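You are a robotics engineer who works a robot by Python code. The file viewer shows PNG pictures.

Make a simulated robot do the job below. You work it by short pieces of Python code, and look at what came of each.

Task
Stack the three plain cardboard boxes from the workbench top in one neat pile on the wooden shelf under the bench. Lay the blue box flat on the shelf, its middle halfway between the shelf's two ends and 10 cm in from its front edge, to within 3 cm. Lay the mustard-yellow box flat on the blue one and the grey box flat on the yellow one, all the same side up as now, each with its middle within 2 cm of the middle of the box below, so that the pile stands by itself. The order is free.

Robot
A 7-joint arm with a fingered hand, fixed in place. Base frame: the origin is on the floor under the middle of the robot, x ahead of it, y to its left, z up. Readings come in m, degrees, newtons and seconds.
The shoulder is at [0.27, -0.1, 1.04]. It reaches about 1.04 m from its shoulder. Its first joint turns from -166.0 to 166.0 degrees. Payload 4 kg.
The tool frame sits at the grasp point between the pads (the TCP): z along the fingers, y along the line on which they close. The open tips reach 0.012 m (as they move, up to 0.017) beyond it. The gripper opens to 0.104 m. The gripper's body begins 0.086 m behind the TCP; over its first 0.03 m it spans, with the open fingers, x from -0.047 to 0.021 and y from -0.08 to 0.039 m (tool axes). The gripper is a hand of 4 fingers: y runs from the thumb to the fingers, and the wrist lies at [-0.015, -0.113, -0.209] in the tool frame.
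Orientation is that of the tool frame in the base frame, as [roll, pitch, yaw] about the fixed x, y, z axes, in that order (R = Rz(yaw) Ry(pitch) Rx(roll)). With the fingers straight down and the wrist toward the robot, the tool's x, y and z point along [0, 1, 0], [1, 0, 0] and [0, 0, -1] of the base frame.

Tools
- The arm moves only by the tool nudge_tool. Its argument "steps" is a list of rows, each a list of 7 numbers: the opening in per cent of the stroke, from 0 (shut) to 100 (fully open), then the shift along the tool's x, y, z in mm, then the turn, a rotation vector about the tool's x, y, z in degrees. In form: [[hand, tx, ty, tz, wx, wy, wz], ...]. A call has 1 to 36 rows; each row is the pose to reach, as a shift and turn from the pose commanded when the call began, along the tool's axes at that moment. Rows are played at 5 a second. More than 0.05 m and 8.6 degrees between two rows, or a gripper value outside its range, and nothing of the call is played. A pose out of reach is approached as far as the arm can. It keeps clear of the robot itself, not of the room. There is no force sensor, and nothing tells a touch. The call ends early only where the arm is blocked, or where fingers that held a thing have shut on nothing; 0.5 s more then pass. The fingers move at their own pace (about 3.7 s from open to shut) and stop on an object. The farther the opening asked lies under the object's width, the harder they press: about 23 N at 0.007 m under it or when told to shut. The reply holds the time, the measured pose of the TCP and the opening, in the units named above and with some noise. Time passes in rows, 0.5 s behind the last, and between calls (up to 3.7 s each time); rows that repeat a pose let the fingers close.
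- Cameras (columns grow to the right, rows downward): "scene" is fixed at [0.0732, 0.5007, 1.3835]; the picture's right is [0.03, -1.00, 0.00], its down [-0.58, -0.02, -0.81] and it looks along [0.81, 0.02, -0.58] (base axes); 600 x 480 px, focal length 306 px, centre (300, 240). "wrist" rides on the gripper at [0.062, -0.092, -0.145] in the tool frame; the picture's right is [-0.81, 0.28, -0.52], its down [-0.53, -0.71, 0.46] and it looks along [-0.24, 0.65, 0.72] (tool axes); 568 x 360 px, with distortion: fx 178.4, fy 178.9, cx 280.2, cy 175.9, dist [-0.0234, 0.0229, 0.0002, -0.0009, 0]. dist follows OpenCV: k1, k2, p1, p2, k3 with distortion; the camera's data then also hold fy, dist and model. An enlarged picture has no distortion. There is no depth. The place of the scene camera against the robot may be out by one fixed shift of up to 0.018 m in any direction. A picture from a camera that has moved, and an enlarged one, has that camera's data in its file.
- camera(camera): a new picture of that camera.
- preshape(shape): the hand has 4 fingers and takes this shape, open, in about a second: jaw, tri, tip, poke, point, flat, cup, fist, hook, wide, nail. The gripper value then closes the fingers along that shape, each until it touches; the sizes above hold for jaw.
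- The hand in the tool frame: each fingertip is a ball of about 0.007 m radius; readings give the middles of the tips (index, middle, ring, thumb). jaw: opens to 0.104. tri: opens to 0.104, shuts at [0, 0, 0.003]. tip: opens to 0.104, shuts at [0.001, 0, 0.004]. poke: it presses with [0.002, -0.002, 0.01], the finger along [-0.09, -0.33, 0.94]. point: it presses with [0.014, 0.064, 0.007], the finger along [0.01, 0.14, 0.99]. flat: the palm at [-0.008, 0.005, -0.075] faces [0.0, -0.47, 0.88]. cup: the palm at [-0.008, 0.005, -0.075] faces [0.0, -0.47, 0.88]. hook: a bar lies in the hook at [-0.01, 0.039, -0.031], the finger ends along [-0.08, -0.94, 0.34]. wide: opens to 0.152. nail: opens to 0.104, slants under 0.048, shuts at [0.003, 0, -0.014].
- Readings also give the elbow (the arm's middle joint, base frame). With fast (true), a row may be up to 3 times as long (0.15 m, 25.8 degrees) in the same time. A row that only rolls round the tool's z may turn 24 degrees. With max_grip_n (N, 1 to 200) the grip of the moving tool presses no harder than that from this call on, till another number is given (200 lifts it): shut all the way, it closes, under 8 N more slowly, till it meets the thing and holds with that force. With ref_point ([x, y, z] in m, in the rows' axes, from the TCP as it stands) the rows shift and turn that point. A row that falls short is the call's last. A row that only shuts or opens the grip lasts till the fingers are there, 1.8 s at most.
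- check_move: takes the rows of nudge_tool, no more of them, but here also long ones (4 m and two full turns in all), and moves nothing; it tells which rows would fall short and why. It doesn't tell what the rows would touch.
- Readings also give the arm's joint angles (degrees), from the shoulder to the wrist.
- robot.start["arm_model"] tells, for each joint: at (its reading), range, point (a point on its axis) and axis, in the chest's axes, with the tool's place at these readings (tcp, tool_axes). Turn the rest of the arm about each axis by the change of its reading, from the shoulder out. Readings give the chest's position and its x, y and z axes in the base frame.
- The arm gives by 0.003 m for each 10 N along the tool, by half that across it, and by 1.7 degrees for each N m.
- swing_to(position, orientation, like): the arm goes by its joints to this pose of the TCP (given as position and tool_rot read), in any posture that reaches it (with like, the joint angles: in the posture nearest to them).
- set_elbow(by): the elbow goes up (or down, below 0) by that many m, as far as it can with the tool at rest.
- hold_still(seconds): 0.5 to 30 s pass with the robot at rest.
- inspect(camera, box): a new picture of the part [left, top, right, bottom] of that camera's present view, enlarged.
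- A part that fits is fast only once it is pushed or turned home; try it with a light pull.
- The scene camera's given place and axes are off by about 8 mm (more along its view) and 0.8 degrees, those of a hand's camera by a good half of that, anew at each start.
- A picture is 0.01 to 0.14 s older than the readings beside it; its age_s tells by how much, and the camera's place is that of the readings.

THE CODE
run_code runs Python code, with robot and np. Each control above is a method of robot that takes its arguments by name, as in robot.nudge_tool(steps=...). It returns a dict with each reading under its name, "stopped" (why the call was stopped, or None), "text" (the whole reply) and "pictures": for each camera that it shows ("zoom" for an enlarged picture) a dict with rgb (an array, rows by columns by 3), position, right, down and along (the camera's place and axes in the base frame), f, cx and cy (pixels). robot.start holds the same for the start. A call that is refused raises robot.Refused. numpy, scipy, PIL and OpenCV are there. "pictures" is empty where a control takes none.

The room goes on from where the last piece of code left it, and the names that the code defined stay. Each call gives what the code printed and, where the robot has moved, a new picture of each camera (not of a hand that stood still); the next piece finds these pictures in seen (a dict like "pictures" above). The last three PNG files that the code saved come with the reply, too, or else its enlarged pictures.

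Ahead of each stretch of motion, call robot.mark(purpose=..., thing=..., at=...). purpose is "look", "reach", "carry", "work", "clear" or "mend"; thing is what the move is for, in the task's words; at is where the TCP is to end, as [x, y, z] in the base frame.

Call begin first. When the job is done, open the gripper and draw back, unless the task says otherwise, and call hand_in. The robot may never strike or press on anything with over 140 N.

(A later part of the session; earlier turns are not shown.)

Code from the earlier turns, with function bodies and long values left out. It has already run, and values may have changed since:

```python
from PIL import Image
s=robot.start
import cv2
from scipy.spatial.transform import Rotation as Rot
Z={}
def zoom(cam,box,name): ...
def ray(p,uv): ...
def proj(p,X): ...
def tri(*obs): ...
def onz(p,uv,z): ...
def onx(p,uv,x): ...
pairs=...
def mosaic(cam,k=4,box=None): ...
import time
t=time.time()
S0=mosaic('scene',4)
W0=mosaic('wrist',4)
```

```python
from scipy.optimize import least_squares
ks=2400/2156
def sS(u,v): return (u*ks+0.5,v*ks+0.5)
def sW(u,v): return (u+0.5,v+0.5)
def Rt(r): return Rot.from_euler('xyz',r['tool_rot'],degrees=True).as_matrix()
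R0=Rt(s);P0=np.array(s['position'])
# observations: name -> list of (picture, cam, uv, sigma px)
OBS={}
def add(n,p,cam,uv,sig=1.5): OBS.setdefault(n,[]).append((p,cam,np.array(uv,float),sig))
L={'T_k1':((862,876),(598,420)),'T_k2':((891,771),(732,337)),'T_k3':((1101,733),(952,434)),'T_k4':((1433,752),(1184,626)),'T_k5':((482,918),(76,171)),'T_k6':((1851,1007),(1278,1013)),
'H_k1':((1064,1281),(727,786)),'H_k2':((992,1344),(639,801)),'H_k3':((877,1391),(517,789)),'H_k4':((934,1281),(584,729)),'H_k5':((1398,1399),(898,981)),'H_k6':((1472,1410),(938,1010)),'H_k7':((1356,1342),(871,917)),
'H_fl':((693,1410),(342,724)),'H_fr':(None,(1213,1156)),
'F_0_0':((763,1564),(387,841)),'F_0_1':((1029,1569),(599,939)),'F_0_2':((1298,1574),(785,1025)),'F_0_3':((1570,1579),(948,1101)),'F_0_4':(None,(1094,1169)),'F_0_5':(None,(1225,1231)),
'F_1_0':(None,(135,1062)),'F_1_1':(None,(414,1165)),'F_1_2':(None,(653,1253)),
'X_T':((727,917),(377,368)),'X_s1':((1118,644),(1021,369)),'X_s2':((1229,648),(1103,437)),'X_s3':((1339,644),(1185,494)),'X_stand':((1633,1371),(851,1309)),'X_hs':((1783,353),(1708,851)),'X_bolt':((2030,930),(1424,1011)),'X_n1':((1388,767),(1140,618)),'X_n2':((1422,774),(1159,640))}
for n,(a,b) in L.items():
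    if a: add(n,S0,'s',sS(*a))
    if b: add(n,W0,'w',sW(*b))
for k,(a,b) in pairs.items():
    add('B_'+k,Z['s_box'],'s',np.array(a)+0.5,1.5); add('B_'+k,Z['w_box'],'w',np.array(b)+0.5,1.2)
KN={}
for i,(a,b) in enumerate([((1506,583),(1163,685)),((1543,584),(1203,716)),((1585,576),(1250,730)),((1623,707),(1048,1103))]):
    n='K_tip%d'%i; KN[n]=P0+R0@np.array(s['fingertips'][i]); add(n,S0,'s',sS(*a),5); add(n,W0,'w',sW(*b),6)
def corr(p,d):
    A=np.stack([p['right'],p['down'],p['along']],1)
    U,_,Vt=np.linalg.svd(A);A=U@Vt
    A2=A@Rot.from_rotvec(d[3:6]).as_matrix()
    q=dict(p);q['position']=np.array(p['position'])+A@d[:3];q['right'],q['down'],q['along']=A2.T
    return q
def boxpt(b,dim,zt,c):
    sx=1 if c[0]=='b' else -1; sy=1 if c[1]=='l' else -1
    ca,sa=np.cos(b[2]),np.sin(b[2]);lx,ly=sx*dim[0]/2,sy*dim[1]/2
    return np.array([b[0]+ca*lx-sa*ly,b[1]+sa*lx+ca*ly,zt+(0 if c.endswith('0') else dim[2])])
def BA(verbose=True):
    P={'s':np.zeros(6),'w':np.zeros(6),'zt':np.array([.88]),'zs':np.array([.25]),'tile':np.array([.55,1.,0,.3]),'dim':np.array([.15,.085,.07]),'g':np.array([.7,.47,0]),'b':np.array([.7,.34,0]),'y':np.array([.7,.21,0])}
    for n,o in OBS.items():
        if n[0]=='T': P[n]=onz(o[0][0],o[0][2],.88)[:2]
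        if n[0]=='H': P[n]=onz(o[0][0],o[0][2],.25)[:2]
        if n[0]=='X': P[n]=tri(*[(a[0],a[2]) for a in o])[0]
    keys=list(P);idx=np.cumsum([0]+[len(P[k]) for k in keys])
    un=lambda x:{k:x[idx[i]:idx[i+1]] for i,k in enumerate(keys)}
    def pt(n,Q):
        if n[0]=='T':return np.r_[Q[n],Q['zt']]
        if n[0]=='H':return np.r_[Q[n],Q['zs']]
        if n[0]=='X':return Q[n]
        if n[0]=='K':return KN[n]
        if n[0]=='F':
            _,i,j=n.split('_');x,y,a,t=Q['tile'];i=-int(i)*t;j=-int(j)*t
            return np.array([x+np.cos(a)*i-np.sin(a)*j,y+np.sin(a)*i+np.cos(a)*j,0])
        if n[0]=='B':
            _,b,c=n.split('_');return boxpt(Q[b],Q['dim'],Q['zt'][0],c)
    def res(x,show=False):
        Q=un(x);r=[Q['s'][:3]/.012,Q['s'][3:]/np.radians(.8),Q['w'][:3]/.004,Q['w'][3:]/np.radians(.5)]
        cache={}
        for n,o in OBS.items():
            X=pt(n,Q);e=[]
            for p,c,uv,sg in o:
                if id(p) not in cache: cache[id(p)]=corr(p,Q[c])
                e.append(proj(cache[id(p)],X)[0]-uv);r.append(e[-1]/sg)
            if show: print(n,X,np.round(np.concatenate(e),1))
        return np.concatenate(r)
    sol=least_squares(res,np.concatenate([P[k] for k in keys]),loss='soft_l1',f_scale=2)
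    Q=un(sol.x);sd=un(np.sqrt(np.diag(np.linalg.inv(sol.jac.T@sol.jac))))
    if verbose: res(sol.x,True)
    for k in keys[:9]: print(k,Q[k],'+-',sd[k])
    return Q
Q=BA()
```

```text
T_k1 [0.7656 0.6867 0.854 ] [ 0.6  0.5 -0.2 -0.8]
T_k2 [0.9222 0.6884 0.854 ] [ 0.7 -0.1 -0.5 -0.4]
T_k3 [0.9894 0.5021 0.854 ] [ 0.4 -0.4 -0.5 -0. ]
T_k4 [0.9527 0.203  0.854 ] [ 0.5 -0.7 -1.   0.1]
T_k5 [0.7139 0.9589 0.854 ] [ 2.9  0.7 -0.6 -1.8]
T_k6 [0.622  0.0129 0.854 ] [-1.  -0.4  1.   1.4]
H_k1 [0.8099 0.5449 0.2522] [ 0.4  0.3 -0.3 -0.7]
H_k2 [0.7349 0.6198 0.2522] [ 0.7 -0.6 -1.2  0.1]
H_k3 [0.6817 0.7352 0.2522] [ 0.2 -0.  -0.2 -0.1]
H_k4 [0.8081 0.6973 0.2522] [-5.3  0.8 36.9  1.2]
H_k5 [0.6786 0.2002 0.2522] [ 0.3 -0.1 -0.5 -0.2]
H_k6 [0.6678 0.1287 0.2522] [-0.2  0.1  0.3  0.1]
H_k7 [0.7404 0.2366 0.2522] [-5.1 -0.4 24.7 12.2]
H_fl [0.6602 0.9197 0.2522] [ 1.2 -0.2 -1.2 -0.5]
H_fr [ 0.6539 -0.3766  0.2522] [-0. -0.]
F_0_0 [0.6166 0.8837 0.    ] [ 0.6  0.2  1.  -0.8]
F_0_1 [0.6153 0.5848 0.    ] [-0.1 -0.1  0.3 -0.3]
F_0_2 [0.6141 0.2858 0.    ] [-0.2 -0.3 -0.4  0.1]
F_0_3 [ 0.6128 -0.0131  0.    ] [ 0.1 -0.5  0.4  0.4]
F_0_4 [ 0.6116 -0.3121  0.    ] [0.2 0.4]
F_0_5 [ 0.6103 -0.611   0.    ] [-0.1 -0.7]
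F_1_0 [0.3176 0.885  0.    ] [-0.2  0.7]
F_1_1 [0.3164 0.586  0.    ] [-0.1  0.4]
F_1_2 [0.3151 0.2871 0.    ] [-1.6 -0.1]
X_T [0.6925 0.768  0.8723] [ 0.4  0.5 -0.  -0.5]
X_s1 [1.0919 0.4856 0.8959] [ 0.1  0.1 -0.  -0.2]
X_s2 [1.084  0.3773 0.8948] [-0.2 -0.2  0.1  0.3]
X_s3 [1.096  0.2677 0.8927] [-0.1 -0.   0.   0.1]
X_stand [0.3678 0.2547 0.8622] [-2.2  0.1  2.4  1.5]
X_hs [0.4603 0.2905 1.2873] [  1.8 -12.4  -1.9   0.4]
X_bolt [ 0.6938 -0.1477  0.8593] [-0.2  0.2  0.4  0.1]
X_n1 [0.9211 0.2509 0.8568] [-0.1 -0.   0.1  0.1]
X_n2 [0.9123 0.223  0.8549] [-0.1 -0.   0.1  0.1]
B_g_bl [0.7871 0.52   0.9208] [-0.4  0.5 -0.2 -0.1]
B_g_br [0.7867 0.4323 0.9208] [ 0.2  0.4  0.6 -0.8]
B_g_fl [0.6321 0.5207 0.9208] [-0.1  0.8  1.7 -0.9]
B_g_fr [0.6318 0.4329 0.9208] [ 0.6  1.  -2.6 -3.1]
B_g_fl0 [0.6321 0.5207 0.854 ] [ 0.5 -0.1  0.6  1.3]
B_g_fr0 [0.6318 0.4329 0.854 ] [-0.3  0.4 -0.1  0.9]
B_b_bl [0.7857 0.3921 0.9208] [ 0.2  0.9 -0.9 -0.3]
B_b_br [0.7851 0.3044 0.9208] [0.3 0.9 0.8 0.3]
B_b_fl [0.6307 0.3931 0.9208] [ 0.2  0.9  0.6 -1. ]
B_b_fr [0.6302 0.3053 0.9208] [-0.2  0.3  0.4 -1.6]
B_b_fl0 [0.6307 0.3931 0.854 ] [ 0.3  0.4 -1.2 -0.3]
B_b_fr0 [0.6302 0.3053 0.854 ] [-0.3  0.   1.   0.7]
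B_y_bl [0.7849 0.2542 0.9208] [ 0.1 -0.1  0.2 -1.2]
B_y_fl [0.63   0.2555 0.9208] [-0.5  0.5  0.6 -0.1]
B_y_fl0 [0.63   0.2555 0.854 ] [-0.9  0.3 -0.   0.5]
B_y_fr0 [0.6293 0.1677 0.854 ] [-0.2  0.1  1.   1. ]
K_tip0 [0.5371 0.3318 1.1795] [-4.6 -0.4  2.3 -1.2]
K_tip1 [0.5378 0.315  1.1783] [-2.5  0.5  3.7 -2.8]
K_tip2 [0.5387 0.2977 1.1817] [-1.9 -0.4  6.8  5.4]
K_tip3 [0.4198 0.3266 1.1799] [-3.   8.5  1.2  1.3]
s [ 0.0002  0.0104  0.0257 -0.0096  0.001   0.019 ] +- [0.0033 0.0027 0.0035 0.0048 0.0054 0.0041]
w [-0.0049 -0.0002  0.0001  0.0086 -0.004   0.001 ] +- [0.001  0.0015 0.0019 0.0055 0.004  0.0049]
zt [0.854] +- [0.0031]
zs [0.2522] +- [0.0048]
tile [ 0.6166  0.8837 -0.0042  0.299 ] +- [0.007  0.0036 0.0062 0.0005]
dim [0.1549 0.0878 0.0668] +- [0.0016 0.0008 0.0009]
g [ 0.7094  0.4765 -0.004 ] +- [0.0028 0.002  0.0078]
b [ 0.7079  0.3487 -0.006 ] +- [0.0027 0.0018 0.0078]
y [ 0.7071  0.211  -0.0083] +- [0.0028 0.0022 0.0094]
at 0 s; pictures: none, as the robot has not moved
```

```python
for n in ['H_k4','H_k7','X_hs']: OBS.pop(n)
Q=BA(False)
Sc=corr(S0,Q['s']);Wc=corr(W0,Q['w']);zt=Q['zt'][0];zs=Q['zs'][0]
print('top front edge',[onz(Sc,sS(*u),zt) for u in [(335,1024),(1200,1033),(2150,1042)]], onz(Wc,sW(1652,1257),zt))
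xf=onz(Sc,sS(1200,1033),zt)[0]
print('top underside',[onx(Sc,sS(*u),xf) for u in [(354,1063),(1200,1071),(2150,1079)]])
print('leg foot',[onz(Sc,sS(*u),0) for u in [(699,1521),(735,1521),(744,1485)]])
print('shelf edge',[onz(Sc,sS(*u),zs) for u in [(693,1410),(1200,1418),(1600,1425),(778,1128),(1800,1137),(1945,1360)]],onz(Wc,sW(1213,1156),zs))
print('handle ends',tri((Sc,sS(891,1078)),(Wc,sW(500,640))),tri((Sc,sS(1062,1079)),(Wc,sW(655,728))))
for x in (0.61,0.63,0.65):
    print(x,'drawer bottom',[onx(Sc,sS(*u),x) for u in [(583,1122),(1393,1130),(2150,1137)]],'handle bases',[onx(Sc,sS(*u),x) for u in [(891,1078),(1062,1079),(1778,1086),(1955,1087)]])
for x in (0.57,0.59,0.61): print(x,'handle mid',onx(Sc,sS(975,1118),x),onx(Sc,sS(1890,1124),x))
print('stand',[onz(Sc,sS(*u),Q['X_stand'][2]) for u in [(1633,1360),(2080,1367),(1620,1372),(1795,1720)]],[onz(Wc,sW(*u),Q['X_stand'][2]) for u in [(855,1290),(1240,1436),(835,1300)]])
print('pole',[onz(Sc,sS(*u),Q['X_stand'][2]) for u in [(1830,1650),(1900,1690)]])
def rows_to(P,R,Pc,Rc,hand):
    return [float(hand)]+list(map(float,Rc.T@(np.array(P)-Pc)*1000))+list(map(float,Rot.from_matrix(Rc.T@R).as_rotvec(degrees=True)))
def Rg(p,yaw=0,roll=0):
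    p=np.radians(p);z=np.array([np.cos(p),0,-np.sin(p)]);y=np.array([0,1.,0])
    return Rot.from_euler('z',yaw,degrees=True).as_matrix()@Rot.from_euler('x',roll,degrees=True).as_matrix()@np.stack([np.cross(y,z),y,z],1)
r=robot.check_move(steps=[rows_to([.69,.349,.9],Rg(45),P0,R0,100)])
print(r)
r=robot.check_move(steps=[rows_to([.69,.349,.9],Rg(45),P0,R0,100),rows_to([.49,.45,.9],Rg(45),P0,R0,100),rows_to([.49,.45,.4],Rg(45),P0,R0,100),rows_to([.74,.27,.3],Rg(45),P0,R0,100)])
print(r)
```

```text
s [-0.0056  0.0144  0.0202 -0.0076  0.0057  0.0168] +- [0.0033 0.0025 0.0036 0.0045 0.0053 0.004 ]
w [-0.0039 -0.002  -0.0036  0.0054 -0.0037 -0.0005] +- [0.001  0.0015 0.002  0.0053 0.004  0.0048]
zt [0.8475] +- [0.0029]
zs [0.2468] +- [0.0047]
tile [ 0.613   0.8828 -0.0049  0.2997] +- [0.0069 0.0035 0.0062 0.0005]
dim [0.1582 0.0894 0.0677] +- [0.0016 0.0008 0.0009]
g [ 0.7137  0.478  -0.0048] +- [0.0027 0.002  0.0077]
b [ 0.7125  0.3479 -0.007 ] +- [0.0026 0.0018 0.0078]
y [ 0.7117  0.2073 -0.0099] +- [0.0027 0.0021 0.0093]
top front edge [array([0.6042, 1.0154, 0.8475]), array([0.5985, 0.4396, 0.8475]), array([ 0.5933, -0.1667,  0.8475])] [ 0.5956 -0.4766  0.8475]
top underside [array([0.5985, 1.0119, 0.8164]), array([0.5985, 0.4376, 0.8119]), array([ 0.5985, -0.1925,  0.8079])]
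leg foot [array([0.6575, 0.9678, 0.    ]), array([0.658, 0.926, 0.   ]), array([0.6978, 0.9259, 0.    ])]
shelf edge [array([0.6588, 0.9216, 0.2468]), array([0.6557, 0.4023, 0.2468]), array([0.6525, 0.0006, 0.2468]), array([1.0288, 0.9216, 0.2468]), array([ 1.0224, -0.3875,  0.2468]), array([ 0.7247, -0.3863,  0.2468])] [ 0.652  -0.3852  0.2468]
handle ends (array([0.6199, 0.6496, 0.777 ]), [np.float64(0.004562033221466729), np.float64(0.004562033221466685)]) (array([0.6098, 0.5304, 0.7907]), [np.float64(0.0009198143477379935), np.float64(0.0009198143477380585)])
0.61 drawer bottom [array([0.61  , 0.8793, 0.7442]), array([0.61  , 0.2947, 0.7399]), array([ 0.61  , -0.2407,  0.7365])] handle bases [array([0.61  , 0.6502, 0.7915]), array([0.61  , 0.5312, 0.7912]), array([0.61  , 0.0387, 0.7872]), array([ 0.61  , -0.0814,  0.787 ])]
0.63 drawer bottom [array([0.63  , 0.8934, 0.721 ]), array([0.63  , 0.2866, 0.7165]), array([ 0.63  , -0.269 ,  0.7129])] handle bases [array([0.63  , 0.6556, 0.77  ]), array([0.63  , 0.5321, 0.7697]), array([0.63  , 0.021 , 0.7655]), array([ 0.63  , -0.1037,  0.7653])]
0.65 drawer bottom [array([0.65  , 0.9075, 0.6977]), array([0.65  , 0.2786, 0.693 ]), array([ 0.65  , -0.2972,  0.6893])] handle bases [array([0.65  , 0.661 , 0.7485]), array([0.65  , 0.533 , 0.7482]), array([0.65  , 0.0033, 0.7439]), array([ 0.65  , -0.1259,  0.7436])]
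0.57 handle mid [0.57   0.5876 0.7967] [ 0.57   -0.011   0.7951]
0.59 handle mid [0.59   0.591  0.7736] [ 0.59   -0.0322  0.772 ]
0.61 handle mid [0.61   0.5943 0.7506] [ 0.61   -0.0533  0.7489]
stand [array([0.3707, 0.2507, 0.8568]), array([0.3692, 0.0417, 0.8568]), array([0.3647, 0.2591, 0.8568]), array([0.2297, 0.2458, 0.8568])] [array([0.3725, 0.2552, 0.8568]), array([ 0.3717, -0.0009,  0.8568]), array([0.3664, 0.2629, 0.8568])]
pole [array([0.2524, 0.2208, 0.8568]), array([0.2396, 0.2013, 0.8568])]
{'stopped': None, 'text': 'every row is in reach\nfingertips at the last pose, as now bent (base frame): [[0.687, 0.407, 0.895], [0.7, 0.408, 0.907], [0.709, 0.408, 0.922], [0.691, 0.29, 0.9]]', 'every row is in reach': '', 'fingertips at the last pose, as now bent (base frame)': [[0.687, 0.407, 0.895], [0.7, 0.408, 0.907], [0.709, 0.408, 0.922], [0.691, 0.29, 0.9]], 'pictures': {}}
{'stopped': None, 'text': "would fall short: row 4 (row 4: the arm would meet the robot's body; short by 0.177 m and 0.0 degrees; another posture of the arm reaches the last pose)\nfingertips at the last pose, as now bent (base frame): [[0.738, 0.328, 0.296], [0.751, 0.329, 0.307], [0.76, 0.329, 0.322], [0.742, 0.211, 0.3]]", 'would fall short': "row 4 (row 4: the arm would meet the robot's body; short by 0.177 m and 0.0 degrees; another posture of the arm reaches the last pose)", 'fingertips at the last pose, as now bent (base frame)': [[0.738, 0.328, 0.296], [0.751, 0.329, 0.307], [0.76, 0.329, 0.322], [0.742, 0.211, 0.3]], 'pictures': {}}
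at 0 s; pictures: scene, wrist
```

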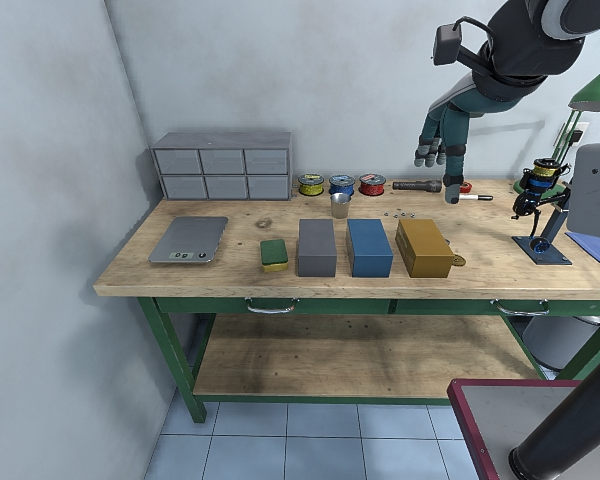

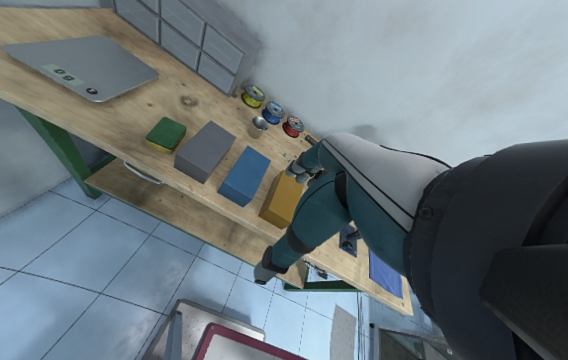

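```python
am=s['arm_model'];CP=np.array(s['chest position']);CA=np.array(s['chest axes']).T
U,_,Vt=np.linalg.svd(CA);CA=U@Vt
q0=np.array(am['at']);JP=(CA@np.array(am['point']).T).T+CP;JA=(CA@np.array(am['axis']).T).T;JA/=np.linalg.norm(JA,axis=1)[:,None]
T0=CA@np.array(am['tcp'])+CP;TR0=CA@np.array(am['tool_axes']).T;U,_,Vt=np.linalg.svd(TR0);TR0=U@Vt
RNG=np.array(am['range'])
print(JP,JA,T0,TR0,sep='\n')
def rod(a,t):
    K=np.array([[0,-a[2],a[1]],[a[2],0,-a[0]],[-a[1],a[0],0]]);return np.eye(3)+np.sin(t)*K+(1-np.cos(t))*K@K
def fk(q):
    R=np.eye(3);t=np.zeros(3);pts=[];ax=[]
    for i in range(7):
        pts.append(R@JP[i]+t);ax.append(R@JA[i])
        Ri=rod(JA[i],np.radians(q[i]-q0[i]));t=t+R@(JP[i]-Ri@JP[i]);R=R@Ri
    return R@T0+t,R@TR0,np.array(pts),np.array(ax)
def rv(R):
    c=np.clip((np.trace(R)-1)/2,-1,1);a=np.arccos(c)
    v=np.array([R[2,1]-R[1,2],R[0,2]-R[2,0],R[1,0]-R[0,1]])
    if a<1e-6: return v/2
    if a>3.1: return Rot.from_matrix(R).as_rotvec()
    return v*a/(2*np.sin(a))
def jac(q):
    P,R,pts,ax=fk(q);return P,R,np.vstack([np.cross(ax,P-pts).T,ax.T])
def ik(P,R,q,it=60,w=np.ones(7),clip=False):
    q=np.array(q,float)
    for _ in range(it):
        p,r,J=jac(q);e=np.r_[P-p,rv(R@r.T)]
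        if np.linalg.norm(e)<1e-5:break
        Jw=J*w;dq=w*(Jw.T@np.linalg.solve(Jw@Jw.T+1e-5*np.eye(6),e))
        m=np.abs(dq).max();q+=np.degrees(dq*min(1,.25/m))
        if clip:q=np.clip(q,RNG[:,0],RNG[:,1])
    return q,np.linalg.norm(e)
def family(P,R,q,n=120,step=3):
    q,e=ik(P,R,q,200)
    if e>1e-3:return []
    out=[q]
    for sg in (1,-1):
        qq=q.copy();prev=None
        for _ in range(n):
            N=np.linalg.svd(jac(qq)[2])[2][-1]
            if prev is None: N=N*sg*np.sign(N[2])
            elif N@prev<0:N=-N
            prev=N;qq,e=ik(P,R,qq+N*step,10)
            if sg>0: out.append(qq)
            else: out.insert(0,qq)
    return out
def dbox(X,lo,hi):
    d=np.maximum(np.array(lo)-X,X-np.array(hi));return np.linalg.norm(np.maximum(d,0),axis=-1)+np.minimum(d.max(-1),0)
OB={'top':([.596,-.48,.81],[1.2,1.015,.85]),'drawer':([.618,-.39,.722],[1.2,.92,.81]),'h1':([.578,.52,.76],[.63,.66,.79]),'h2':([.578,-.11,.76],[.63,.04,.79]),'shelf':([.654,-.39,.19],[1.15,.92,.249])}
STAND=([-.3,-.265,.81],[.372,.265,.857])
def seg(a,b,n=20):return a+np.linspace(0,1,n)[:,None]*(b-a)
def clear(q):
    P,R,pts,ax=fk(q);S,E,W=pts[1],pts[3],pts[5]
    E0=S+ax[2]*((E-S)@ax[2]);E1=W+ax[4]*((E-W)@ax[4])
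    ua=seg(S,E,30);fa=seg(E,W,30);ua0=seg(S,E0,30);fa0=seg(pts[4],W)
    bench=lambda X:min(dbox(X,*o).min() for o in OB.values())
    return dict(E=E,W=W,ua_stand=dbox(ua,*STAND).min(),ua0_stand=dbox(ua0,*STAND).min(),fa_stand=dbox(fa,*STAND).min(),e_bench=bench(ua),fa_bench=bench(fa),fa0_bench=bench(fa0))
def inlim(q,m=0):return np.all(q>=RNG[:,0]+m)&np.all(q<=RNG[:,1]-m)
def fmt(c):return ' '.join('%s=%s'%(k,np.round(v,3)) for k,v in c.items())
qs=np.array([-55,115,0,50,0,10,90.])
for name,P,R in [('p45',[.725,.268,.292],Rg(45)),('p60',[.725,.268,.292],Rg(60)),('p70',[.725,.268,.292],Rg(70)),('p90y-90',[.75,.268,.292],Rg(90,-90)),('p75y-90',[.75,.268,.292],Rg(75,-90)),('p105y-90',[.75,.268,.292],Rg(105,-90))]:
    print(name)
    F=[q for q in family(np.array(P),R,qs,30,5) if inlim((q+180)%360-180)]
    F=sorted(F,key=lambda q:-min(clear(q)['ua_stand'],clear(q)['fa_bench'],clear(q)['e_bench']-.01))
    for q in F[:2]:print('  ',np.round(q),fmt(clear(q)))
print(proj(Sc,[[.24,.195,z] for z in (.857,1,1.1,1.2)])/ks)
```

```text
[[ 0.2711 -0.1004  0.8954]
 [ 0.2711 -0.1003  1.0394]
 [ 0.2717 -0.0976  1.1665]
 [ 0.2822 -0.0521  1.4624]
 [ 0.3106  0.0714  1.466 ]
 [ 0.3652  0.31    1.3921]
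 [ 0.4074  0.31    1.3363]]
[[-0.     -0.     -1.    ]
 [-0.9721  0.2344 -0.    ]
 [ 0.0052  0.0217  0.9998]
 [-0.9747  0.2235  0.0002]
 [ 0.2139  0.9332 -0.2888]
 [-0.7984 -0.0033 -0.6021]
 [ 0.6021 -0.0006 -0.7984]]
[0.4788 0.3249 1.183 ]
[[ 0.0009  1.      0.0003]
 [ 1.     -0.0009 -0.    ]
 [-0.      0.0003 -1.    ]]
p45
p60
   [-53. 114. -22.  67. -13. -49. -17.] E=[0.508 0.189 0.836] W=[0.633 0.155 0.481] ua_stand=0.073 ua0_stand=0.089 fa_stand=0.136 e_bench=0.088 fa_bench=0.066 fa0_bench=0.055
   [-55. 114. -24.  67. -11. -50. -14.] E=[0.497 0.195 0.831] W=[0.633 0.155 0.481] ua_stand=0.066 ua0_stand=0.08 fa_stand=0.125 e_bench=0.099 fa_bench=0.074 fa0_bench=0.064
p70
   [-56. 115. -31.  64. -23. -49.   7.] E=[0.493 0.194 0.827] W=[0.667 0.154 0.494] ua_stand=0.062 ua0_stand=0.073 fa_stand=0.121 e_bench=0.103 fa_bench=0.062 fa0_bench=0.055
   [-54. 114. -29.  64. -25. -48.   5.] E=[0.504 0.19  0.833] W=[0.667 0.154 0.494] ua_stand=0.07 ua0_stand=0.083 fa_stand=0.132 e_bench=0.092 fa_bench=0.055 fa0_bench=0.046
p90y-90
   [-58. 112. -21.  57.  69. -16.  -2.] E=[0.486 0.212 0.846] W=[0.636 0.253 0.501] ua_stand=0.068 ua0_stand=0.084 fa_stand=0.114 e_bench=0.11 fa_bench=0.072 fa0_bench=0.063
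   [-56. 111. -18.  57.  68. -18.  -5.] E=[0.495 0.208 0.849] W=[0.636 0.253 0.501] ua_stand=0.074 ua0_stand=0.092 fa_stand=0.123 e_bench=0.101 fa_bench=0.066 fa0_bench=0.056
p75y-90
   [-53. 114. -10.  45. -72.  31. 119.] E=[0.5   0.193 0.831] W=[0.636 0.308 0.498] ua_stand=0.067 ua0_stand=0.087 fa_stand=0.128 e_bench=0.096 fa_bench=0.068 fa0_bench=0.055
   [-52. 114.  -7.  45. -76.  32. 120.] E=[0.505 0.189 0.832] W=[0.636 0.308 0.498] ua_stand=0.07 ua0_stand=0.09 fa_stand=0.133 e_bench=0.091 fa_bench=0.065 fa0_bench=0.05
p105y-90
   [-57. 113. -23.  63.  21. -25.  54.] E=[0.491 0.204 0.839] W=[0.636 0.199 0.49 ] ua_stand=0.067 ua0_stand=0.083 fa_stand=0.119 e_bench=0.105 fa_bench=0.072 fa0_bench=0.063
   [-55. 112. -21.  63.  22. -26.  50.] E=[0.5   0.2   0.843] W=[0.636 0.199 0.49 ] ua_stand=0.073 ua0_stand=0.089 fa_stand=0.128 e_bench=0.096 fa_bench=0.066 fa0_bench=0.056
[[1916.8845 1689.1784]
 [2122.5943 1515.7191]
 [2340.8668 1331.6665]
 [2677.2144 1048.0504]]
at 0 s; pictures: none, as the robot has not moved
```

```python
import re
def dense(P,R,way,ds=.01,da=2):
    out=[]
    for k,(P1,R1) in enumerate(way):
        P1=np.array(P1,float);w=Rot.from_matrix(R.T@R1).as_rotvec()
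        n=int(max(1,np.ceil(np.linalg.norm(P1-P)/ds),np.ceil(np.degrees(np.linalg.norm(w))/da)))
        for i in range(1,n+1):out.append((P+(P1-P)*i/n,R@Rot.from_rotvec(w*i/n).as_matrix(),k))
        P,R=P1,R1
    return out
def sim(q,poses,w=np.ones(7)):
    qs=[]
    for a in poses:
        q,e=ik(a[0],a[1],q,20,w);qs.append(q)
    return np.array(qs)
def probe(way,Pc,Rc,qc):
    r=robot.check_move(steps=[rows_to(P,R,Pc,Rc,100) for P,R in way])
    t=r['text'].split('\n')[0];print(t)
    D=dense(Pc,Rc,way);qs=sim(qc,D)
    m=re.search(r'row (\d+): .*?short by ([\d.]+) m',t)
    if m:
        k=int(m[1])-1;sh=float(m[2])
        i=min([i for i in range(len(D)) if D[i][2]==k],key=lambda i:abs(np.linalg.norm(D[i][0]-way[k][0])-sh))
    else:i=-1
    print('   ',D[i][0],np.round(qs[i]),fmt(clear(qs[i])))
    return qs
A=([.69,.349,.9],Rg(45))
for way in [[A,([.49,.45,.9],Rg(45)),([.49,.45,.4],Rg(45)),([.74,.27,.3],Rg(45))],
 [A,([.55,.5,.9],Rg(45)),([.55,.5,.45],Rg(45)),([.55,.2,.45],Rg(45))],
 [A,([.62,.35,.9],Rg(45)),([.62,.35,.1],Rg(45))],
 [A,([.66,.27,.9],Rg(45)),([.66,.27,.1],Rg(45))],
 [A,([.73,.27,.9],Rg(60)),([.73,.27,.1],Rg(60))],
 [A,([.8,.27,.9],Rg(60)),([.8,.27,.1],Rg(60))],
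 [A,([.73,.27,.5],Rg(60)),([.3,.27,.5],Rg(60))],
 [A,([.73,.27,.6],Rg(60)),([.3,.27,.6],Rg(60))],
 [A,([.73,.27,.66],Rg(60)),([.3,.27,.66],Rg(60))],
 [A,([.73,.27,.4],Rg(60)),([.3,.27,.4],Rg(60))],
 [([.33,.2,1.],R0),([.33,.2,.7],R0)],
 [([.35,.1,1.],Rg(90)),([.35,.1,.7],Rg(90))],
 ]:
    probe(way,P0,R0,q0)
```

```text
would fall short: row 4 (row 4: the arm would meet the robot's body; short by 0.177 m and 0.0 degrees; another posture of the arm reaches the last pose)
    [0.6036 0.3682 0.3545] [ -66.  105.   -4.   80. -164.   59.  128.] E=[0.438 0.262 0.89 ] W=[0.466 0.255 0.513] ua_stand=0.069 ua0_stand=0.097 fa_stand=0.069 e_bench=0.163 fa_bench=0.151 fa0_bench=0.144
would fall short: row 4 (row 4: the arm would meet the robot's body; short by 0.063 m and 0.0 degrees; another posture of the arm reaches the last pose)
    [0.55 0.26 0.45] [ -65.   95.   -3.  112. -167.   81.  132.] E=[0.45  0.278 0.961] W=[0.413 0.146 0.609] ua_stand=0.127 ua0_stand=0.157 fa_stand=0.062 e_bench=0.183 fa_bench=0.157 fa0_bench=0.147
would fall short: row 3 (row 3: joint 5 at its end (1 is at the shoulder); short by 0.601 m and 1.0 degrees; no clear posture reaches the last pose from here)
    [0.62 0.35 0.7 ] [ -54.   57.    4.  126. -169.   59.  118.] E=[0.491 0.207 1.235] W=[0.483 0.236 0.859] ua_stand=0.182 ua0_stand=0.182 fa_stand=0.111 e_bench=0.358 fa_bench=0.114 fa0_bench=0.114
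would fall short: row 3 (row 3: joint 5 at its end (1 is at the shoulder); short by 0.655 m and 0.0 degrees; no clear posture reaches the last pose from here)
    [0.66 0.27 0.76] [ -42.   48.    4.  136. -180.   59.  117.] E=[0.523 0.129 1.296] W=[0.523 0.156 0.919] ua_stand=0.182 ua0_stand=0.182 fa_stand=0.163 e_bench=0.365 fa_bench=0.1 fa0_bench=0.1
would fall short: row 3 (row 3: joint 2, 5 at its end (1 is at the shoulder); short by 0.401 m and 1.0 degrees; no clear posture reaches the last pose from here)
    [0.73 0.27 0.5 ] [ -26.   82.   10.  102. -199.   45.  122.] E=[0.65  0.093 1.061] W=[0.638 0.156 0.689] ua_stand=0.182 ua0_stand=0.182 fa_stand=0.27 e_bench=0.208 fa_bench=-0.023 fa0_bench=-0.03
would fall short: row 3 (row 3: joint 2, 5 at its end (1 is at the shoulder); short by 0.33 m and 1.0 degrees; no clear posture reaches the last pose from here)
    [0.8  0.27 0.43] [ -20.   93.   13.   82. -208.   35.  124.] E=[0.664 0.053 0.98 ] W=[0.708 0.156 0.619] ua_stand=0.165 ua0_stand=0.177 fa_stand=0.305 e_bench=0.13 fa_bench=-0.042 fa0_bench=-0.04
would fall short: row 3 (row 3: joint 2, 5 at its end (1 is at the shoulder); short by 0.431 m and 1.0 degrees; no clear posture reaches the last pose from here)
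    [0.72 0.27 0.5 ] [ -29.   81.    7.  103. -199.   48.  126.] E=[0.639 0.112 1.064] W=[0.628 0.156 0.689] ua_stand=0.182 ua0_stand=0.182 fa_stand=0.26 e_bench=0.211 fa_bench=-0.019 fa0_bench=-0.022
would fall short: row 3 (row 3: joint 2, 5 at its end (1 is at the shoulder); short by 0.335 m and 1.0 degrees; no clear posture reaches the last pose from here)
    [0.64 0.27 0.6 ] [ -34.   68.    9.  123. -189.   55.  122.] E=[0.607 0.131 1.161] W=[0.548 0.156 0.789] ua_stand=0.182 ua0_stand=0.182 fa_stand=0.178 e_bench=0.289 fa_bench=0.038 fa0_bench=0.032
would fall short: row 3 (row 3: joint 2, 5 at its end (1 is at the shoulder); short by 0.264 m and 1.0 degrees; no clear posture reaches the last pose from here)
    [0.56 0.27 0.66] [ -40.   60.   12.  136. -180.   61.  121.] E=[0.563 0.155 1.215] W=[0.468 0.156 0.849] ua_stand=0.182 ua0_stand=0.182 fa_stand=0.096 e_bench=0.33 fa_bench=0.123 fa0_bench=0.12
would fall short: row 2, 3 (row 2: joint 2, 5 at its end (1 is at the shoulder); short by 0.198 m and 7.0 degrees; no clear posture reaches the last pose from here)
    [0.7143 0.301  0.5961] [ -35.   70.    6.  112. -190.   50.  122.] E=[0.604 0.141 1.15 ] W=[0.604 0.187 0.774] ua_stand=0.182 ua0_stand=0.182 fa_stand=0.232 e_bench=0.282 fa_bench=-0.008 fa0_bench=-0.012
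would fall short: row 1, 2 (row 1: the arm would meet the robot's body; short by 0.197 m and 0.0 degrees; no clear posture reaches the last pose from here)
    [0.4405 0.2933 1.1348] [-79.  -2.   3. 117. -41.  66.  99.] E=[ 0.274 -0.076  1.465] W=[0.327 0.278 1.344] ua_stand=0.182 ua0_stand=0.182 fa_stand=0.487 e_bench=0.376 fa_bench=0.563 fa0_bench=0.563
would fall short: row 1, 2 (row 1: the arm would meet the robot's body; short by 0.235 m and 67.0 degrees; no clear posture reaches the last pose from here)
    [0.4455 0.267  1.1345] [-77. -11.  -1. 125. -40.  49.  75.] E=[ 0.263 -0.14   1.463] W=[0.347 0.208 1.344] ua_stand=0.182 ua0_stand=0.182 fa_stand=0.487 e_bench=0.376 fa_bench=0.553 fa0_bench=0.553
at 0 s; pictures: scene, wrist
```

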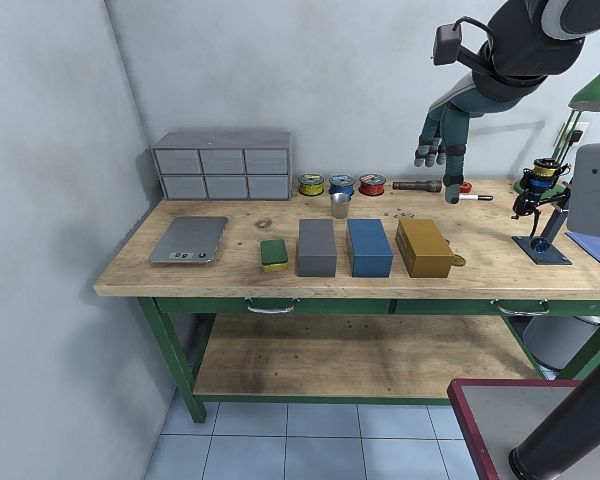

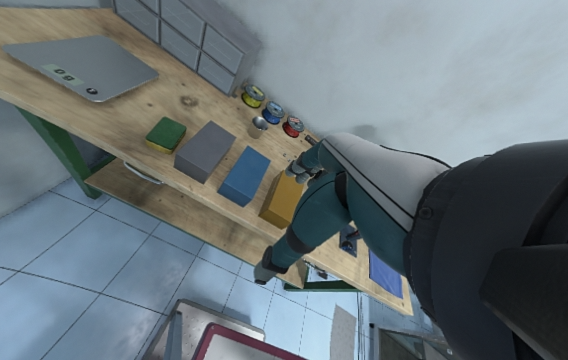

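```python
for n,a,b in [('iDIP',(1498,555),(1163,662)),('iPIP',(1512,503),(1203,630)),('tIP',(1605,647),(1068,1028)),('tMCP',(1637,540),(1205,958)),('stripe end',(1541,405),(1292,563)),('thumb base',(1612,385),(1340,722))]:
    X,e=tri((Sc,sS(*a)),(Wc,sW(*b)));print(n,R0.T@(X-P0),e[0])
OB={'top':([.596,-.48,.81],[1.2,1.015,.85]),'drawer':([.640,-.39,.692],[1.2,.92,.81]),'h1':([.6,.52,.735],[.65,.67,.765]),'h2':([.6,-.135,.735],[.65,.015,.765]),'shelf':([.654,-.39,.19],[1.15,.92,.249])}
def best(P,R,qs=np.array([-55,110,-20,70,-10,-50,-20.])):
    F=[q for q in family(np.array(P),R,qs,16,2.5) if inlim(q)]
    if not F:return None
    C=[clear(q) for q in F]
    sc=[min(c['ua_stand']-.055,c['fa_stand']-.055,c['fa0_bench']-.045,c['e_bench']-.06) for c in C]
    i=int(np.argmax(sc));return F[i],C[i],sc[i]
for z,ps in [(.294,(50,55,60,65,70)),(.362,(45,50,55,60)),(.43,(35,45,50,55))]:
    for p in ps:
        b=best([.735,.268,z],Rg(p))
        if b:print(z,p,round(b[2],3),np.round(b[0]),fmt(b[1]))
```

```text
iDIP [ 0.0127  0.0548 -0.0098] 0.00030720586063507916
iPIP [ 0.0143  0.0479 -0.0339] 0.0003681531080389474
tIP [ 0.0087 -0.0508 -0.0166] 0.00017052444305934187
tMCP [ 0.0036 -0.0413 -0.0502] 1.5240702531196874e-05
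stripe end [ 0.0183  0.0304 -0.0755] 0.0006329373597132083
thumb base [ 0.0181 -0.0247 -0.0942] 0.0005433063091091155
0.294 50 0.018 [-50. 114. -16.  66.  -4. -53. -36.] E=[0.516 0.177 0.829] W=[0.612 0.155 0.464] ua_stand=0.073 ua0_stand=0.09 fa_stand=0.144 e_bench=0.08 fa_bench=0.073 fa0_bench=0.073
0.294 55 0.018 [-52. 114. -19.  66.  -8. -50. -26.] E=[0.513 0.183 0.833] W=[0.627 0.155 0.474] ua_stand=0.073 ua0_stand=0.09 fa_stand=0.141 e_bench=0.083 fa_bench=0.072 fa0_bench=0.068
0.294 60 0.016 [-53. 114. -23.  66. -14. -49. -16.] E=[0.51  0.187 0.835] W=[0.643 0.155 0.483] ua_stand=0.073 ua0_stand=0.089 fa_stand=0.138 e_bench=0.086 fa_bench=0.071 fa0_bench=0.061
0.294 65 0.013 [-54. 114. -27.  64. -19. -48.  -4.] E=[0.504 0.19  0.832] W=[0.66  0.154 0.49 ] ua_stand=0.069 ua0_stand=0.083 fa_stand=0.132 e_bench=0.092 fa_bench=0.066 fa0_bench=0.058
0.294 70 0.009 [-55. 115. -32.  63. -24. -49.   9.] E=[0.498 0.191 0.826] W=[0.677 0.154 0.496] ua_stand=0.064 ua0_stand=0.075 fa_stand=0.126 e_bench=0.098 fa_bench=0.061 fa0_bench=0.055
0.362 45 0.03 [-58. 107. -20.  80.   3. -61. -35.] E=[0.494 0.224 0.877] W=[0.598 0.155 0.52 ] ua_stand=0.088 ua0_stand=0.107 fa_stand=0.124 e_bench=0.106 fa_bench=0.079 fa0_bench=0.075
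0.362 50 0.028 [-60. 107. -25.  81.  -1. -58. -24.] E=[0.481 0.233 0.878] W=[0.612 0.155 0.532] ua_stand=0.083 ua0_stand=0.1 fa_stand=0.111 e_bench=0.119 fa_bench=0.083 fa0_bench=0.078
0.362 55 0.024 [-62. 108. -28.  81.  -6. -57. -14.] E=[0.475 0.237 0.878] W=[0.627 0.155 0.542] ua_stand=0.08 ua0_stand=0.096 fa_stand=0.105 e_bench=0.124 fa_bench=0.074 fa0_bench=0.069
0.362 60 0.017 [-64. 109. -33.  80. -11. -56.  -3.] E=[0.464 0.241 0.872] W=[0.643 0.154 0.551] ua_stand=0.072 ua0_stand=0.084 fa_stand=0.093 e_bench=0.134 fa_bench=0.066 fa0_bench=0.063
0.43 35 0.039 [-64. 103. -22.  91.  12. -69. -40.] E=[0.463 0.257 0.909] W=[0.572 0.155 0.562] ua_stand=0.094 ua0_stand=0.116 fa_stand=0.102 e_bench=0.146 fa_bench=0.097 fa0_bench=0.088
0.43 45 0.034 [-68. 102. -29.  92.   4. -64. -22.] E=[0.444 0.268 0.915] W=[0.598 0.155 0.588] ua_stand=0.089 ua0_stand=0.108 fa_stand=0.09 e_bench=0.165 fa_bench=0.082 fa0_bench=0.08
0.43 50 0.023 [-69. 103. -33.  93.  -1. -62. -13.] E=[0.437 0.271 0.914] W=[0.612 0.155 0.6  ] ua_stand=0.085 ua0_stand=0.102 fa_stand=0.085 e_bench=0.171 fa_bench=0.07 fa0_bench=0.068
0.43 55 0.011 [-71. 104. -38.  92.  -6. -61.  -2.] E=[0.425 0.274 0.906] W=[0.627 0.154 0.61 ] ua_stand=0.072 ua0_stand=0.088 fa_stand=0.071 e_bench=0.18 fa_bench=0.057 fa0_bench=0.056
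at 0 s; pictures: none, as the robot has not moved
```

```python
def crop(p,box,k,name,pts=None,lines=None):
    im=cv2.resize(p['rgb'][box[1]:box[3],box[0]:box[2]],None,fx=k,fy=k,interpolation=cv2.INTER_CUBIC).copy()
    tf=lambda X:(proj(p,X)-np.array(box[:2]))*k-0.5
    if pts is not None:
        for X,r in pts:
            u=tf(X)[0];d=(np.array(X)-p['position'])@p['along']
            cv2.circle(im,(int(round(u[0])),int(round(u[1]))),max(2,int(r*p['f']*k/d)),(255,0,0),1,cv2.LINE_AA)
    if lines is not None:
        for a,b in lines:
            u=tf(seg(np.array(a),np.array(b),8));cv2.polylines(im,[np.round(u*16).astype(np.int32)],False,(255,0,0),1,cv2.LINE_AA,4)
    Image.fromarray(im).save(name+'.png')
tp=[(P0+R0@np.array(t),.007) for t in s['fingertips']]
crop(Sc,[1600,380,2000,840],3,'hs',tp)
crop(Wc,[980,520,1480,1170],2,'hw',tp)
robot.camera(camera='scene');
```

```text
at 0 s; pictures: hs.png, hw.png
```

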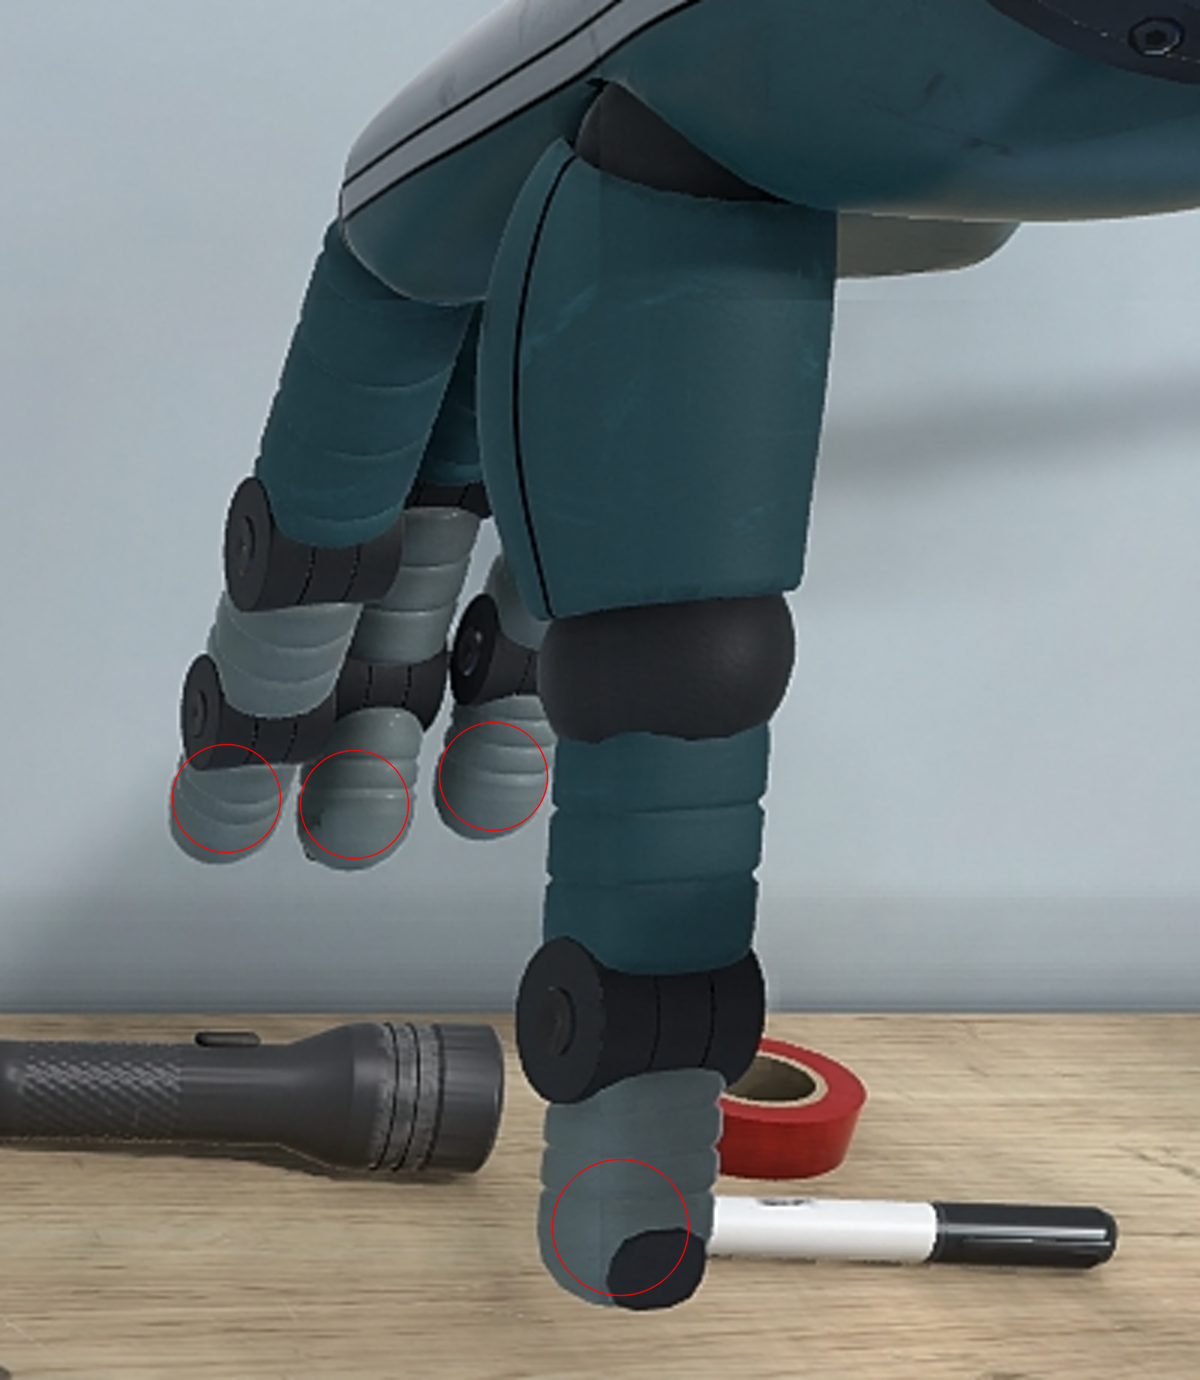

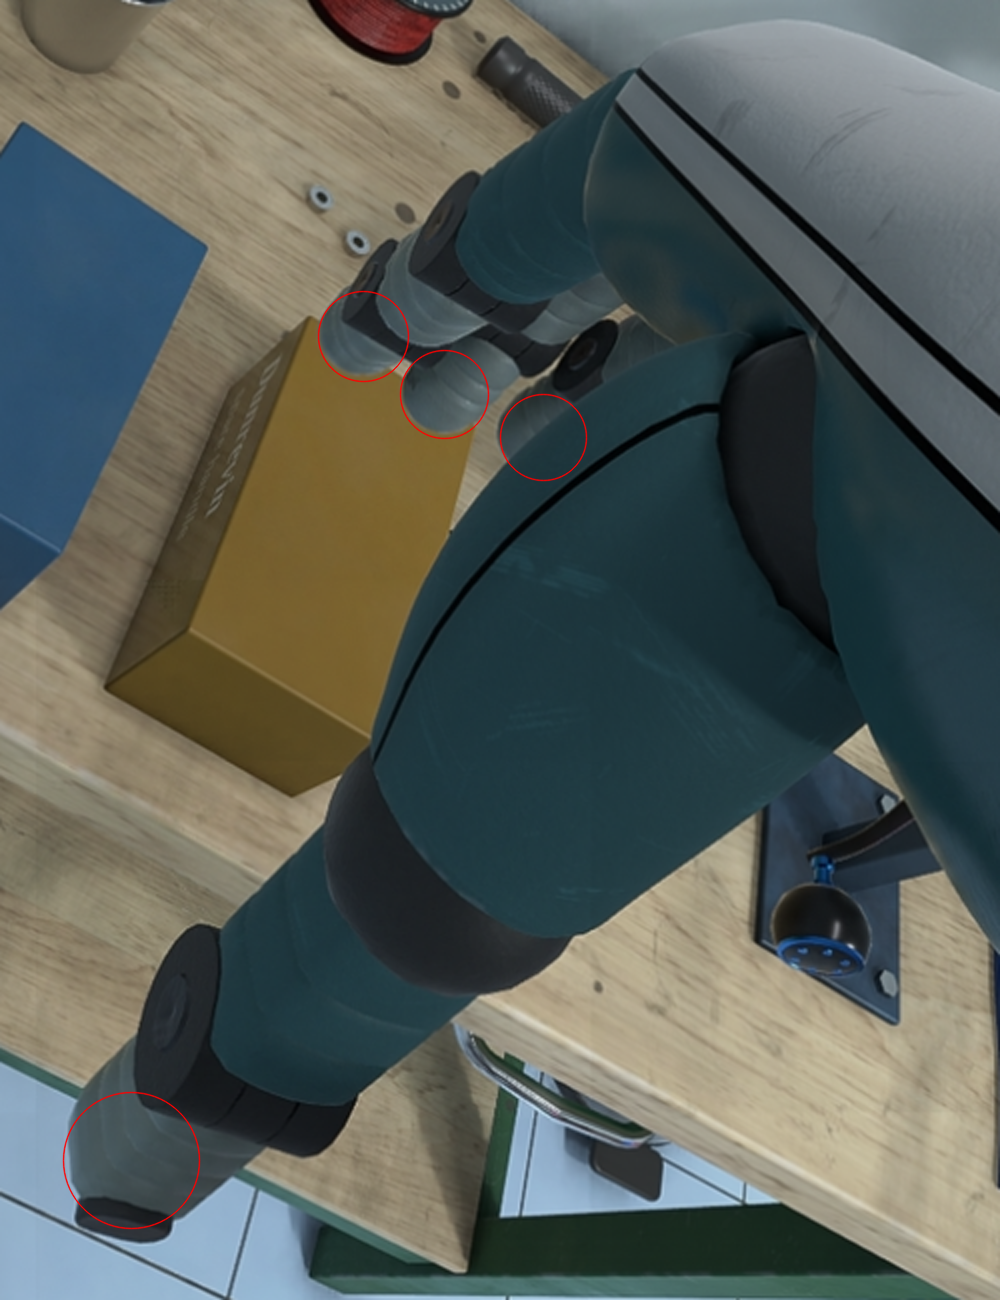

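```python
from scipy.interpolate import BSpline
from scipy.spatial.transform import Slerp
Wt=np.array([-.015,-.113,-.209]);a7=np.array([0,.602,.798])
HS=np.array([list(Wt)+[.055],list(Wt+.05*a7)+[.05],list(Wt+.1*a7)+[.042],[.068,-.1,-.155,.032],[-.012,0,-.09,.037],[-.03,.03,-.07,.018],[.005,.03,-.07,.018],[-.028,.06,-.02,.012],[-.028,.06,0,.008]])
DIM=np.array([.158,.089,.068])
def boxpts(c,Rb=np.eye(3)):
    g=np.array([[i,j,k] for i in (-1,0,1) for j in (-1,0,1) for k in (-1,-.33,.33,1)])*DIM/2
    return c+g@Rb.T
SOLID=([-.3,-.265,0],[.372,.265,.857])
def margins(q,held=None):
    c=clear(q);P,R,pts,ax=fk(q);X=P+HS[:,:3]@R.T
    bench=lambda X:np.min([dbox(X,*o) for o in OB.values()],axis=0)
    pole=lambda X:dbox(X,[.24,.195,.85],[.24,.195,1.45])-.025
    m=dict(ua_st=c['ua_stand']-.055,fa_st=c['fa_stand']-.05,e_b=c['e_bench']-.06,fa_b=min(c['fa_bench'],c['fa0_bench'])-.045,h_b=(bench(X)-HS[:,3]).min(),h_st=(dbox(X,*SOLID)-HS[:,3]).min(),pole=min((pole(X)-HS[:,3]).min(),pole(seg(pts[1],pts[3])).min()-.055,pole(seg(pts[3],pts[5])).min()-.05))
    if held is not None:
        B=P+held@R.T;m['box_b']=min(dbox(B,*OB[k]).min() for k in ('top','drawer','h1'));m['box_st']=dbox(B,*SOLID).min()
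    return m
def bpath(C,n=400):
    C=np.array(C,float);k=min(2,len(C)-1)
    t=np.r_[np.zeros(k),np.linspace(0,1,len(C)-k+1),np.ones(k)]
    X=BSpline(t,C,k)(np.linspace(0,1,n));L=np.r_[0,np.cumsum(np.linalg.norm(np.diff(X[:,:3],axis=0),axis=1))]
    return X,L
def even(C,ds=.02):
    X,L=bpath(C);l=np.linspace(0,L[-1],int(np.ceil(L[-1]/ds))+1)
    return np.stack([np.interp(l,L,X[:,i]) for i in range(X.shape[1])],1)
def report(qs,held=None,every=2):
    for q in list(qs[:-1:every])+[qs[-1]]:
        P,R,pts,_=fk(q);print(np.round(P,3),np.round(q).astype(int),'E',np.round(pts[3],3),' '.join('%s=%d'%(k,v*1000) for k,v in margins(q,held).items()))
Rb=Rg(50);held=boxpts(np.array([.004,0,-.025]))@Rb
b=best([.745,.268,.308],Rb);print(np.round(b[0]),fmt(b[1]),b[2])
C=[[.708,.348,.908],[.708,.348,.96],[.54,.355,.97],[.475,.50,.95],[.475,.53,.66],[.56,.50,.46],[.745,.268,.36],[.745,.268,.308]]
X=even(C);qs=sim(b[0],[(p,Rb) for p in X[::-1]])[::-1]
report(qs,held)
```

```text
[-52. 113. -19.  68.  -3. -53. -32.] E=[0.511 0.188 0.838] W=[0.622 0.155 0.478] ua_stand=0.075 ua0_stand=0.092 fa_stand=0.139 e_bench=0.085 fa_bench=0.073 fa0_bench=0.07 0.019933408189314182
[0.708 0.348 0.908] [-52  30  -6 122 -10 -24 -45] E [0.426 0.088 1.388] ua_st=127 fa_st=256 e_b=316 fa_b=183 h_b=67 h_st=191 pole=131 box_b=0 box_st=263
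[0.693 0.349 0.943] [-54  25  -6 123  -9 -20 -45] E [0.402 0.069 1.408] ua_st=127 fa_st=273 e_b=316 fa_b=219 h_b=103 h_st=202 pole=125 box_b=34 box_st=250
[0.658 0.35  0.96 ] [-60  21 -10 126  -2 -19 -48] E [0.371 0.06  1.421] ua_st=127 fa_st=268 e_b=316 fa_b=241 h_b=120 h_st=191 pole=107 box_b=51 box_st=219
[0.619 0.352 0.965] [-68  19 -14 129   6 -19 -53] E [0.343 0.056 1.429] ua_st=127 fa_st=254 e_b=316 fa_b=257 h_b=125 h_st=174 pole=93 box_b=56 box_st=183
[0.58  0.359 0.967] [-78  17 -18 131  16 -20 -58] E [0.318 0.056 1.433] ua_st=127 fa_st=242 e_b=316 fa_b=273 h_b=126 h_st=161 pole=70 box_b=57 box_st=150
[0.545 0.378 0.966] [-86  18 -22 131  26 -20 -64] E [0.296 0.065 1.431] ua_st=127 fa_st=233 e_b=316 fa_b=289 h_b=128 h_st=153 pole=42 box_b=56 box_st=129
[0.519 0.406 0.963] [-94  21 -25 128  35 -19 -68] E [0.276 0.083 1.424] ua_st=127 fa_st=228 e_b=316 fa_b=301 h_b=134 h_st=153 pole=11 box_b=53 box_st=129
[0.501 0.441 0.957] [-99  25 -27 124  42 -18 -71] E [0.257 0.109 1.41 ] ua_st=127 fa_st=226 e_b=316 fa_b=306 h_b=136 h_st=158 pole=-18 box_b=49 box_st=148
[0.489 0.472 0.936] [-100   30  -27  120   44  -18  -70] E [0.246 0.14  1.39 ] ua_st=127 fa_st=215 e_b=316 fa_b=299 h_b=126 h_st=155 pole=-42 box_b=36 box_st=168
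[0.481 0.492 0.903] [-99  35 -24 117  44 -20 -67] E [0.245 0.17  1.368] ua_st=127 fa_st=194 e_b=316 fa_b=281 h_b=109 h_st=143 pole=-58 box_b=32 box_st=185
[0.477 0.505 0.866] [-97  39 -21 115  42 -23 -64] E [0.249 0.197 1.343] ua_st=127 fa_st=169 e_b=316 fa_b=260 h_b=95 h_st=131 pole=-70 box_b=36 box_st=197
[0.475 0.512 0.827] [-95  44 -18 113  40 -26 -61] E [0.256 0.222 1.317] ua_st=127 fa_st=143 e_b=316 fa_b=239 h_b=91 h_st=122 pole=-61 box_b=37 box_st=204
[0.475 0.517 0.788] [-93  49 -16 112  38 -29 -58] E [0.263 0.244 1.289] ua_st=127 fa_st=121 e_b=316 fa_b=221 h_b=91 h_st=116 pole=-55 box_b=39 box_st=209
[0.477 0.52  0.749] [-92  54 -14 110  37 -32 -56] E [0.27  0.265 1.259] ua_st=127 fa_st=104 e_b=316 fa_b=206 h_b=93 h_st=99 pole=-49 box_b=40 box_st=212
[0.48  0.522 0.709] [-90  59 -12 107  35 -34 -54] E [0.278 0.282 1.227] ua_st=127 fa_st=92 e_b=316 fa_b=195 h_b=90 h_st=90 pole=-43 box_b=40 box_st=214
[0.486 0.522 0.67 ] [-89  64 -11 104  34 -36 -52] E [0.287 0.297 1.193] ua_st=127 fa_st=82 e_b=316 fa_b=188 h_b=95 h_st=89 pole=-37 box_b=63 box_st=216
[0.494 0.522 0.632] [-87  68 -11 101  32 -38 -51] E [0.297 0.308 1.159] ua_st=127 fa_st=72 e_b=316 fa_b=180 h_b=108 h_st=88 pole=-29 box_b=81 box_st=217
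[0.505 0.519 0.594] [-86  73 -10  98  31 -40 -50] E [0.309 0.315 1.124] ua_st=127 fa_st=63 e_b=316 fa_b=174 h_b=117 h_st=86 pole=-22 box_b=103 box_st=217
[0.519 0.515 0.557] [-84  78 -10  94  29 -41 -49] E [0.322 0.32  1.089] ua_st=127 fa_st=54 e_b=303 fa_b=167 h_b=127 h_st=83 pole=-13 box_b=131 box_st=217
[0.536 0.505 0.523] [-82  82 -10  91  27 -42 -47] E [0.339 0.32  1.057] ua_st=127 fa_st=42 e_b=269 fa_b=156 h_b=139 h_st=78 pole=-2 box_b=161 box_st=215
[0.556 0.49  0.493] [-79  86 -10  89  24 -43 -46] E [0.357 0.317 1.028] ua_st=117 fa_st=30 e_b=237 fa_b=142 h_b=138 h_st=72 pole=10 box_b=190 box_st=210
[0.578 0.47  0.467] [-76  89 -10  87  20 -45 -44] E [0.377 0.311 1.004] ua_st=95 fa_st=22 e_b=207 fa_b=125 h_b=131 h_st=68 pole=24 box_b=216 box_st=206
[0.601 0.446 0.445] [-74  92 -10  86  17 -47 -42] E [0.398 0.302 0.984] ua_st=76 fa_st=19 e_b=178 fa_b=107 h_b=123 h_st=70 pole=38 box_b=237 box_st=205
[0.624 0.419 0.428] [-70  95 -11  86  13 -49 -40] E [0.419 0.292 0.966] ua_st=65 fa_st=25 e_b=152 fa_b=87 h_b=113 h_st=80 pole=53 box_b=255 box_st=207
[0.647 0.391 0.413] [-67  97 -12  85   9 -51 -39] E [0.439 0.281 0.951] ua_st=59 fa_st=38 e_b=126 fa_b=68 h_b=104 h_st=94 pole=67 box_b=270 box_st=215
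[0.67  0.362 0.4  ] [-64  99 -14  85   6 -53 -37] E [0.46  0.268 0.937] ua_st=57 fa_st=53 e_b=101 fa_b=48 h_b=98 h_st=114 pole=82 box_b=283 box_st=229
[0.693 0.333 0.385] [-61 101 -15  83   2 -54 -35] E [0.478 0.252 0.92 ] ua_st=52 fa_st=68 e_b=76 fa_b=31 h_b=99 h_st=137 pole=96 box_b=298 box_st=247
[0.715 0.306 0.367] [-58 104 -17  80   0 -55 -34] E [0.495 0.234 0.9  ] ua_st=46 fa_st=80 e_b=52 fa_b=18 h_b=107 h_st=159 pole=110 box_b=316 box_st=268
[0.735 0.281 0.343] [-55 108 -18  76  -3 -55 -33] E [0.508 0.212 0.874] ua_st=36 fa_st=87 e_b=30 fa_b=22 h_b=103 h_st=178 pole=123 box_b=340 box_st=287
[0.745 0.268 0.308] [-52 113 -19  68  -3 -53 -32] E [0.511 0.188 0.838] ua_st=19 fa_st=89 e_b=24 fa_b=24 h_b=68 h_st=189 pole=133 box_b=374 box_st=297
at 0 s; pictures: none, as the robot has not moved
```

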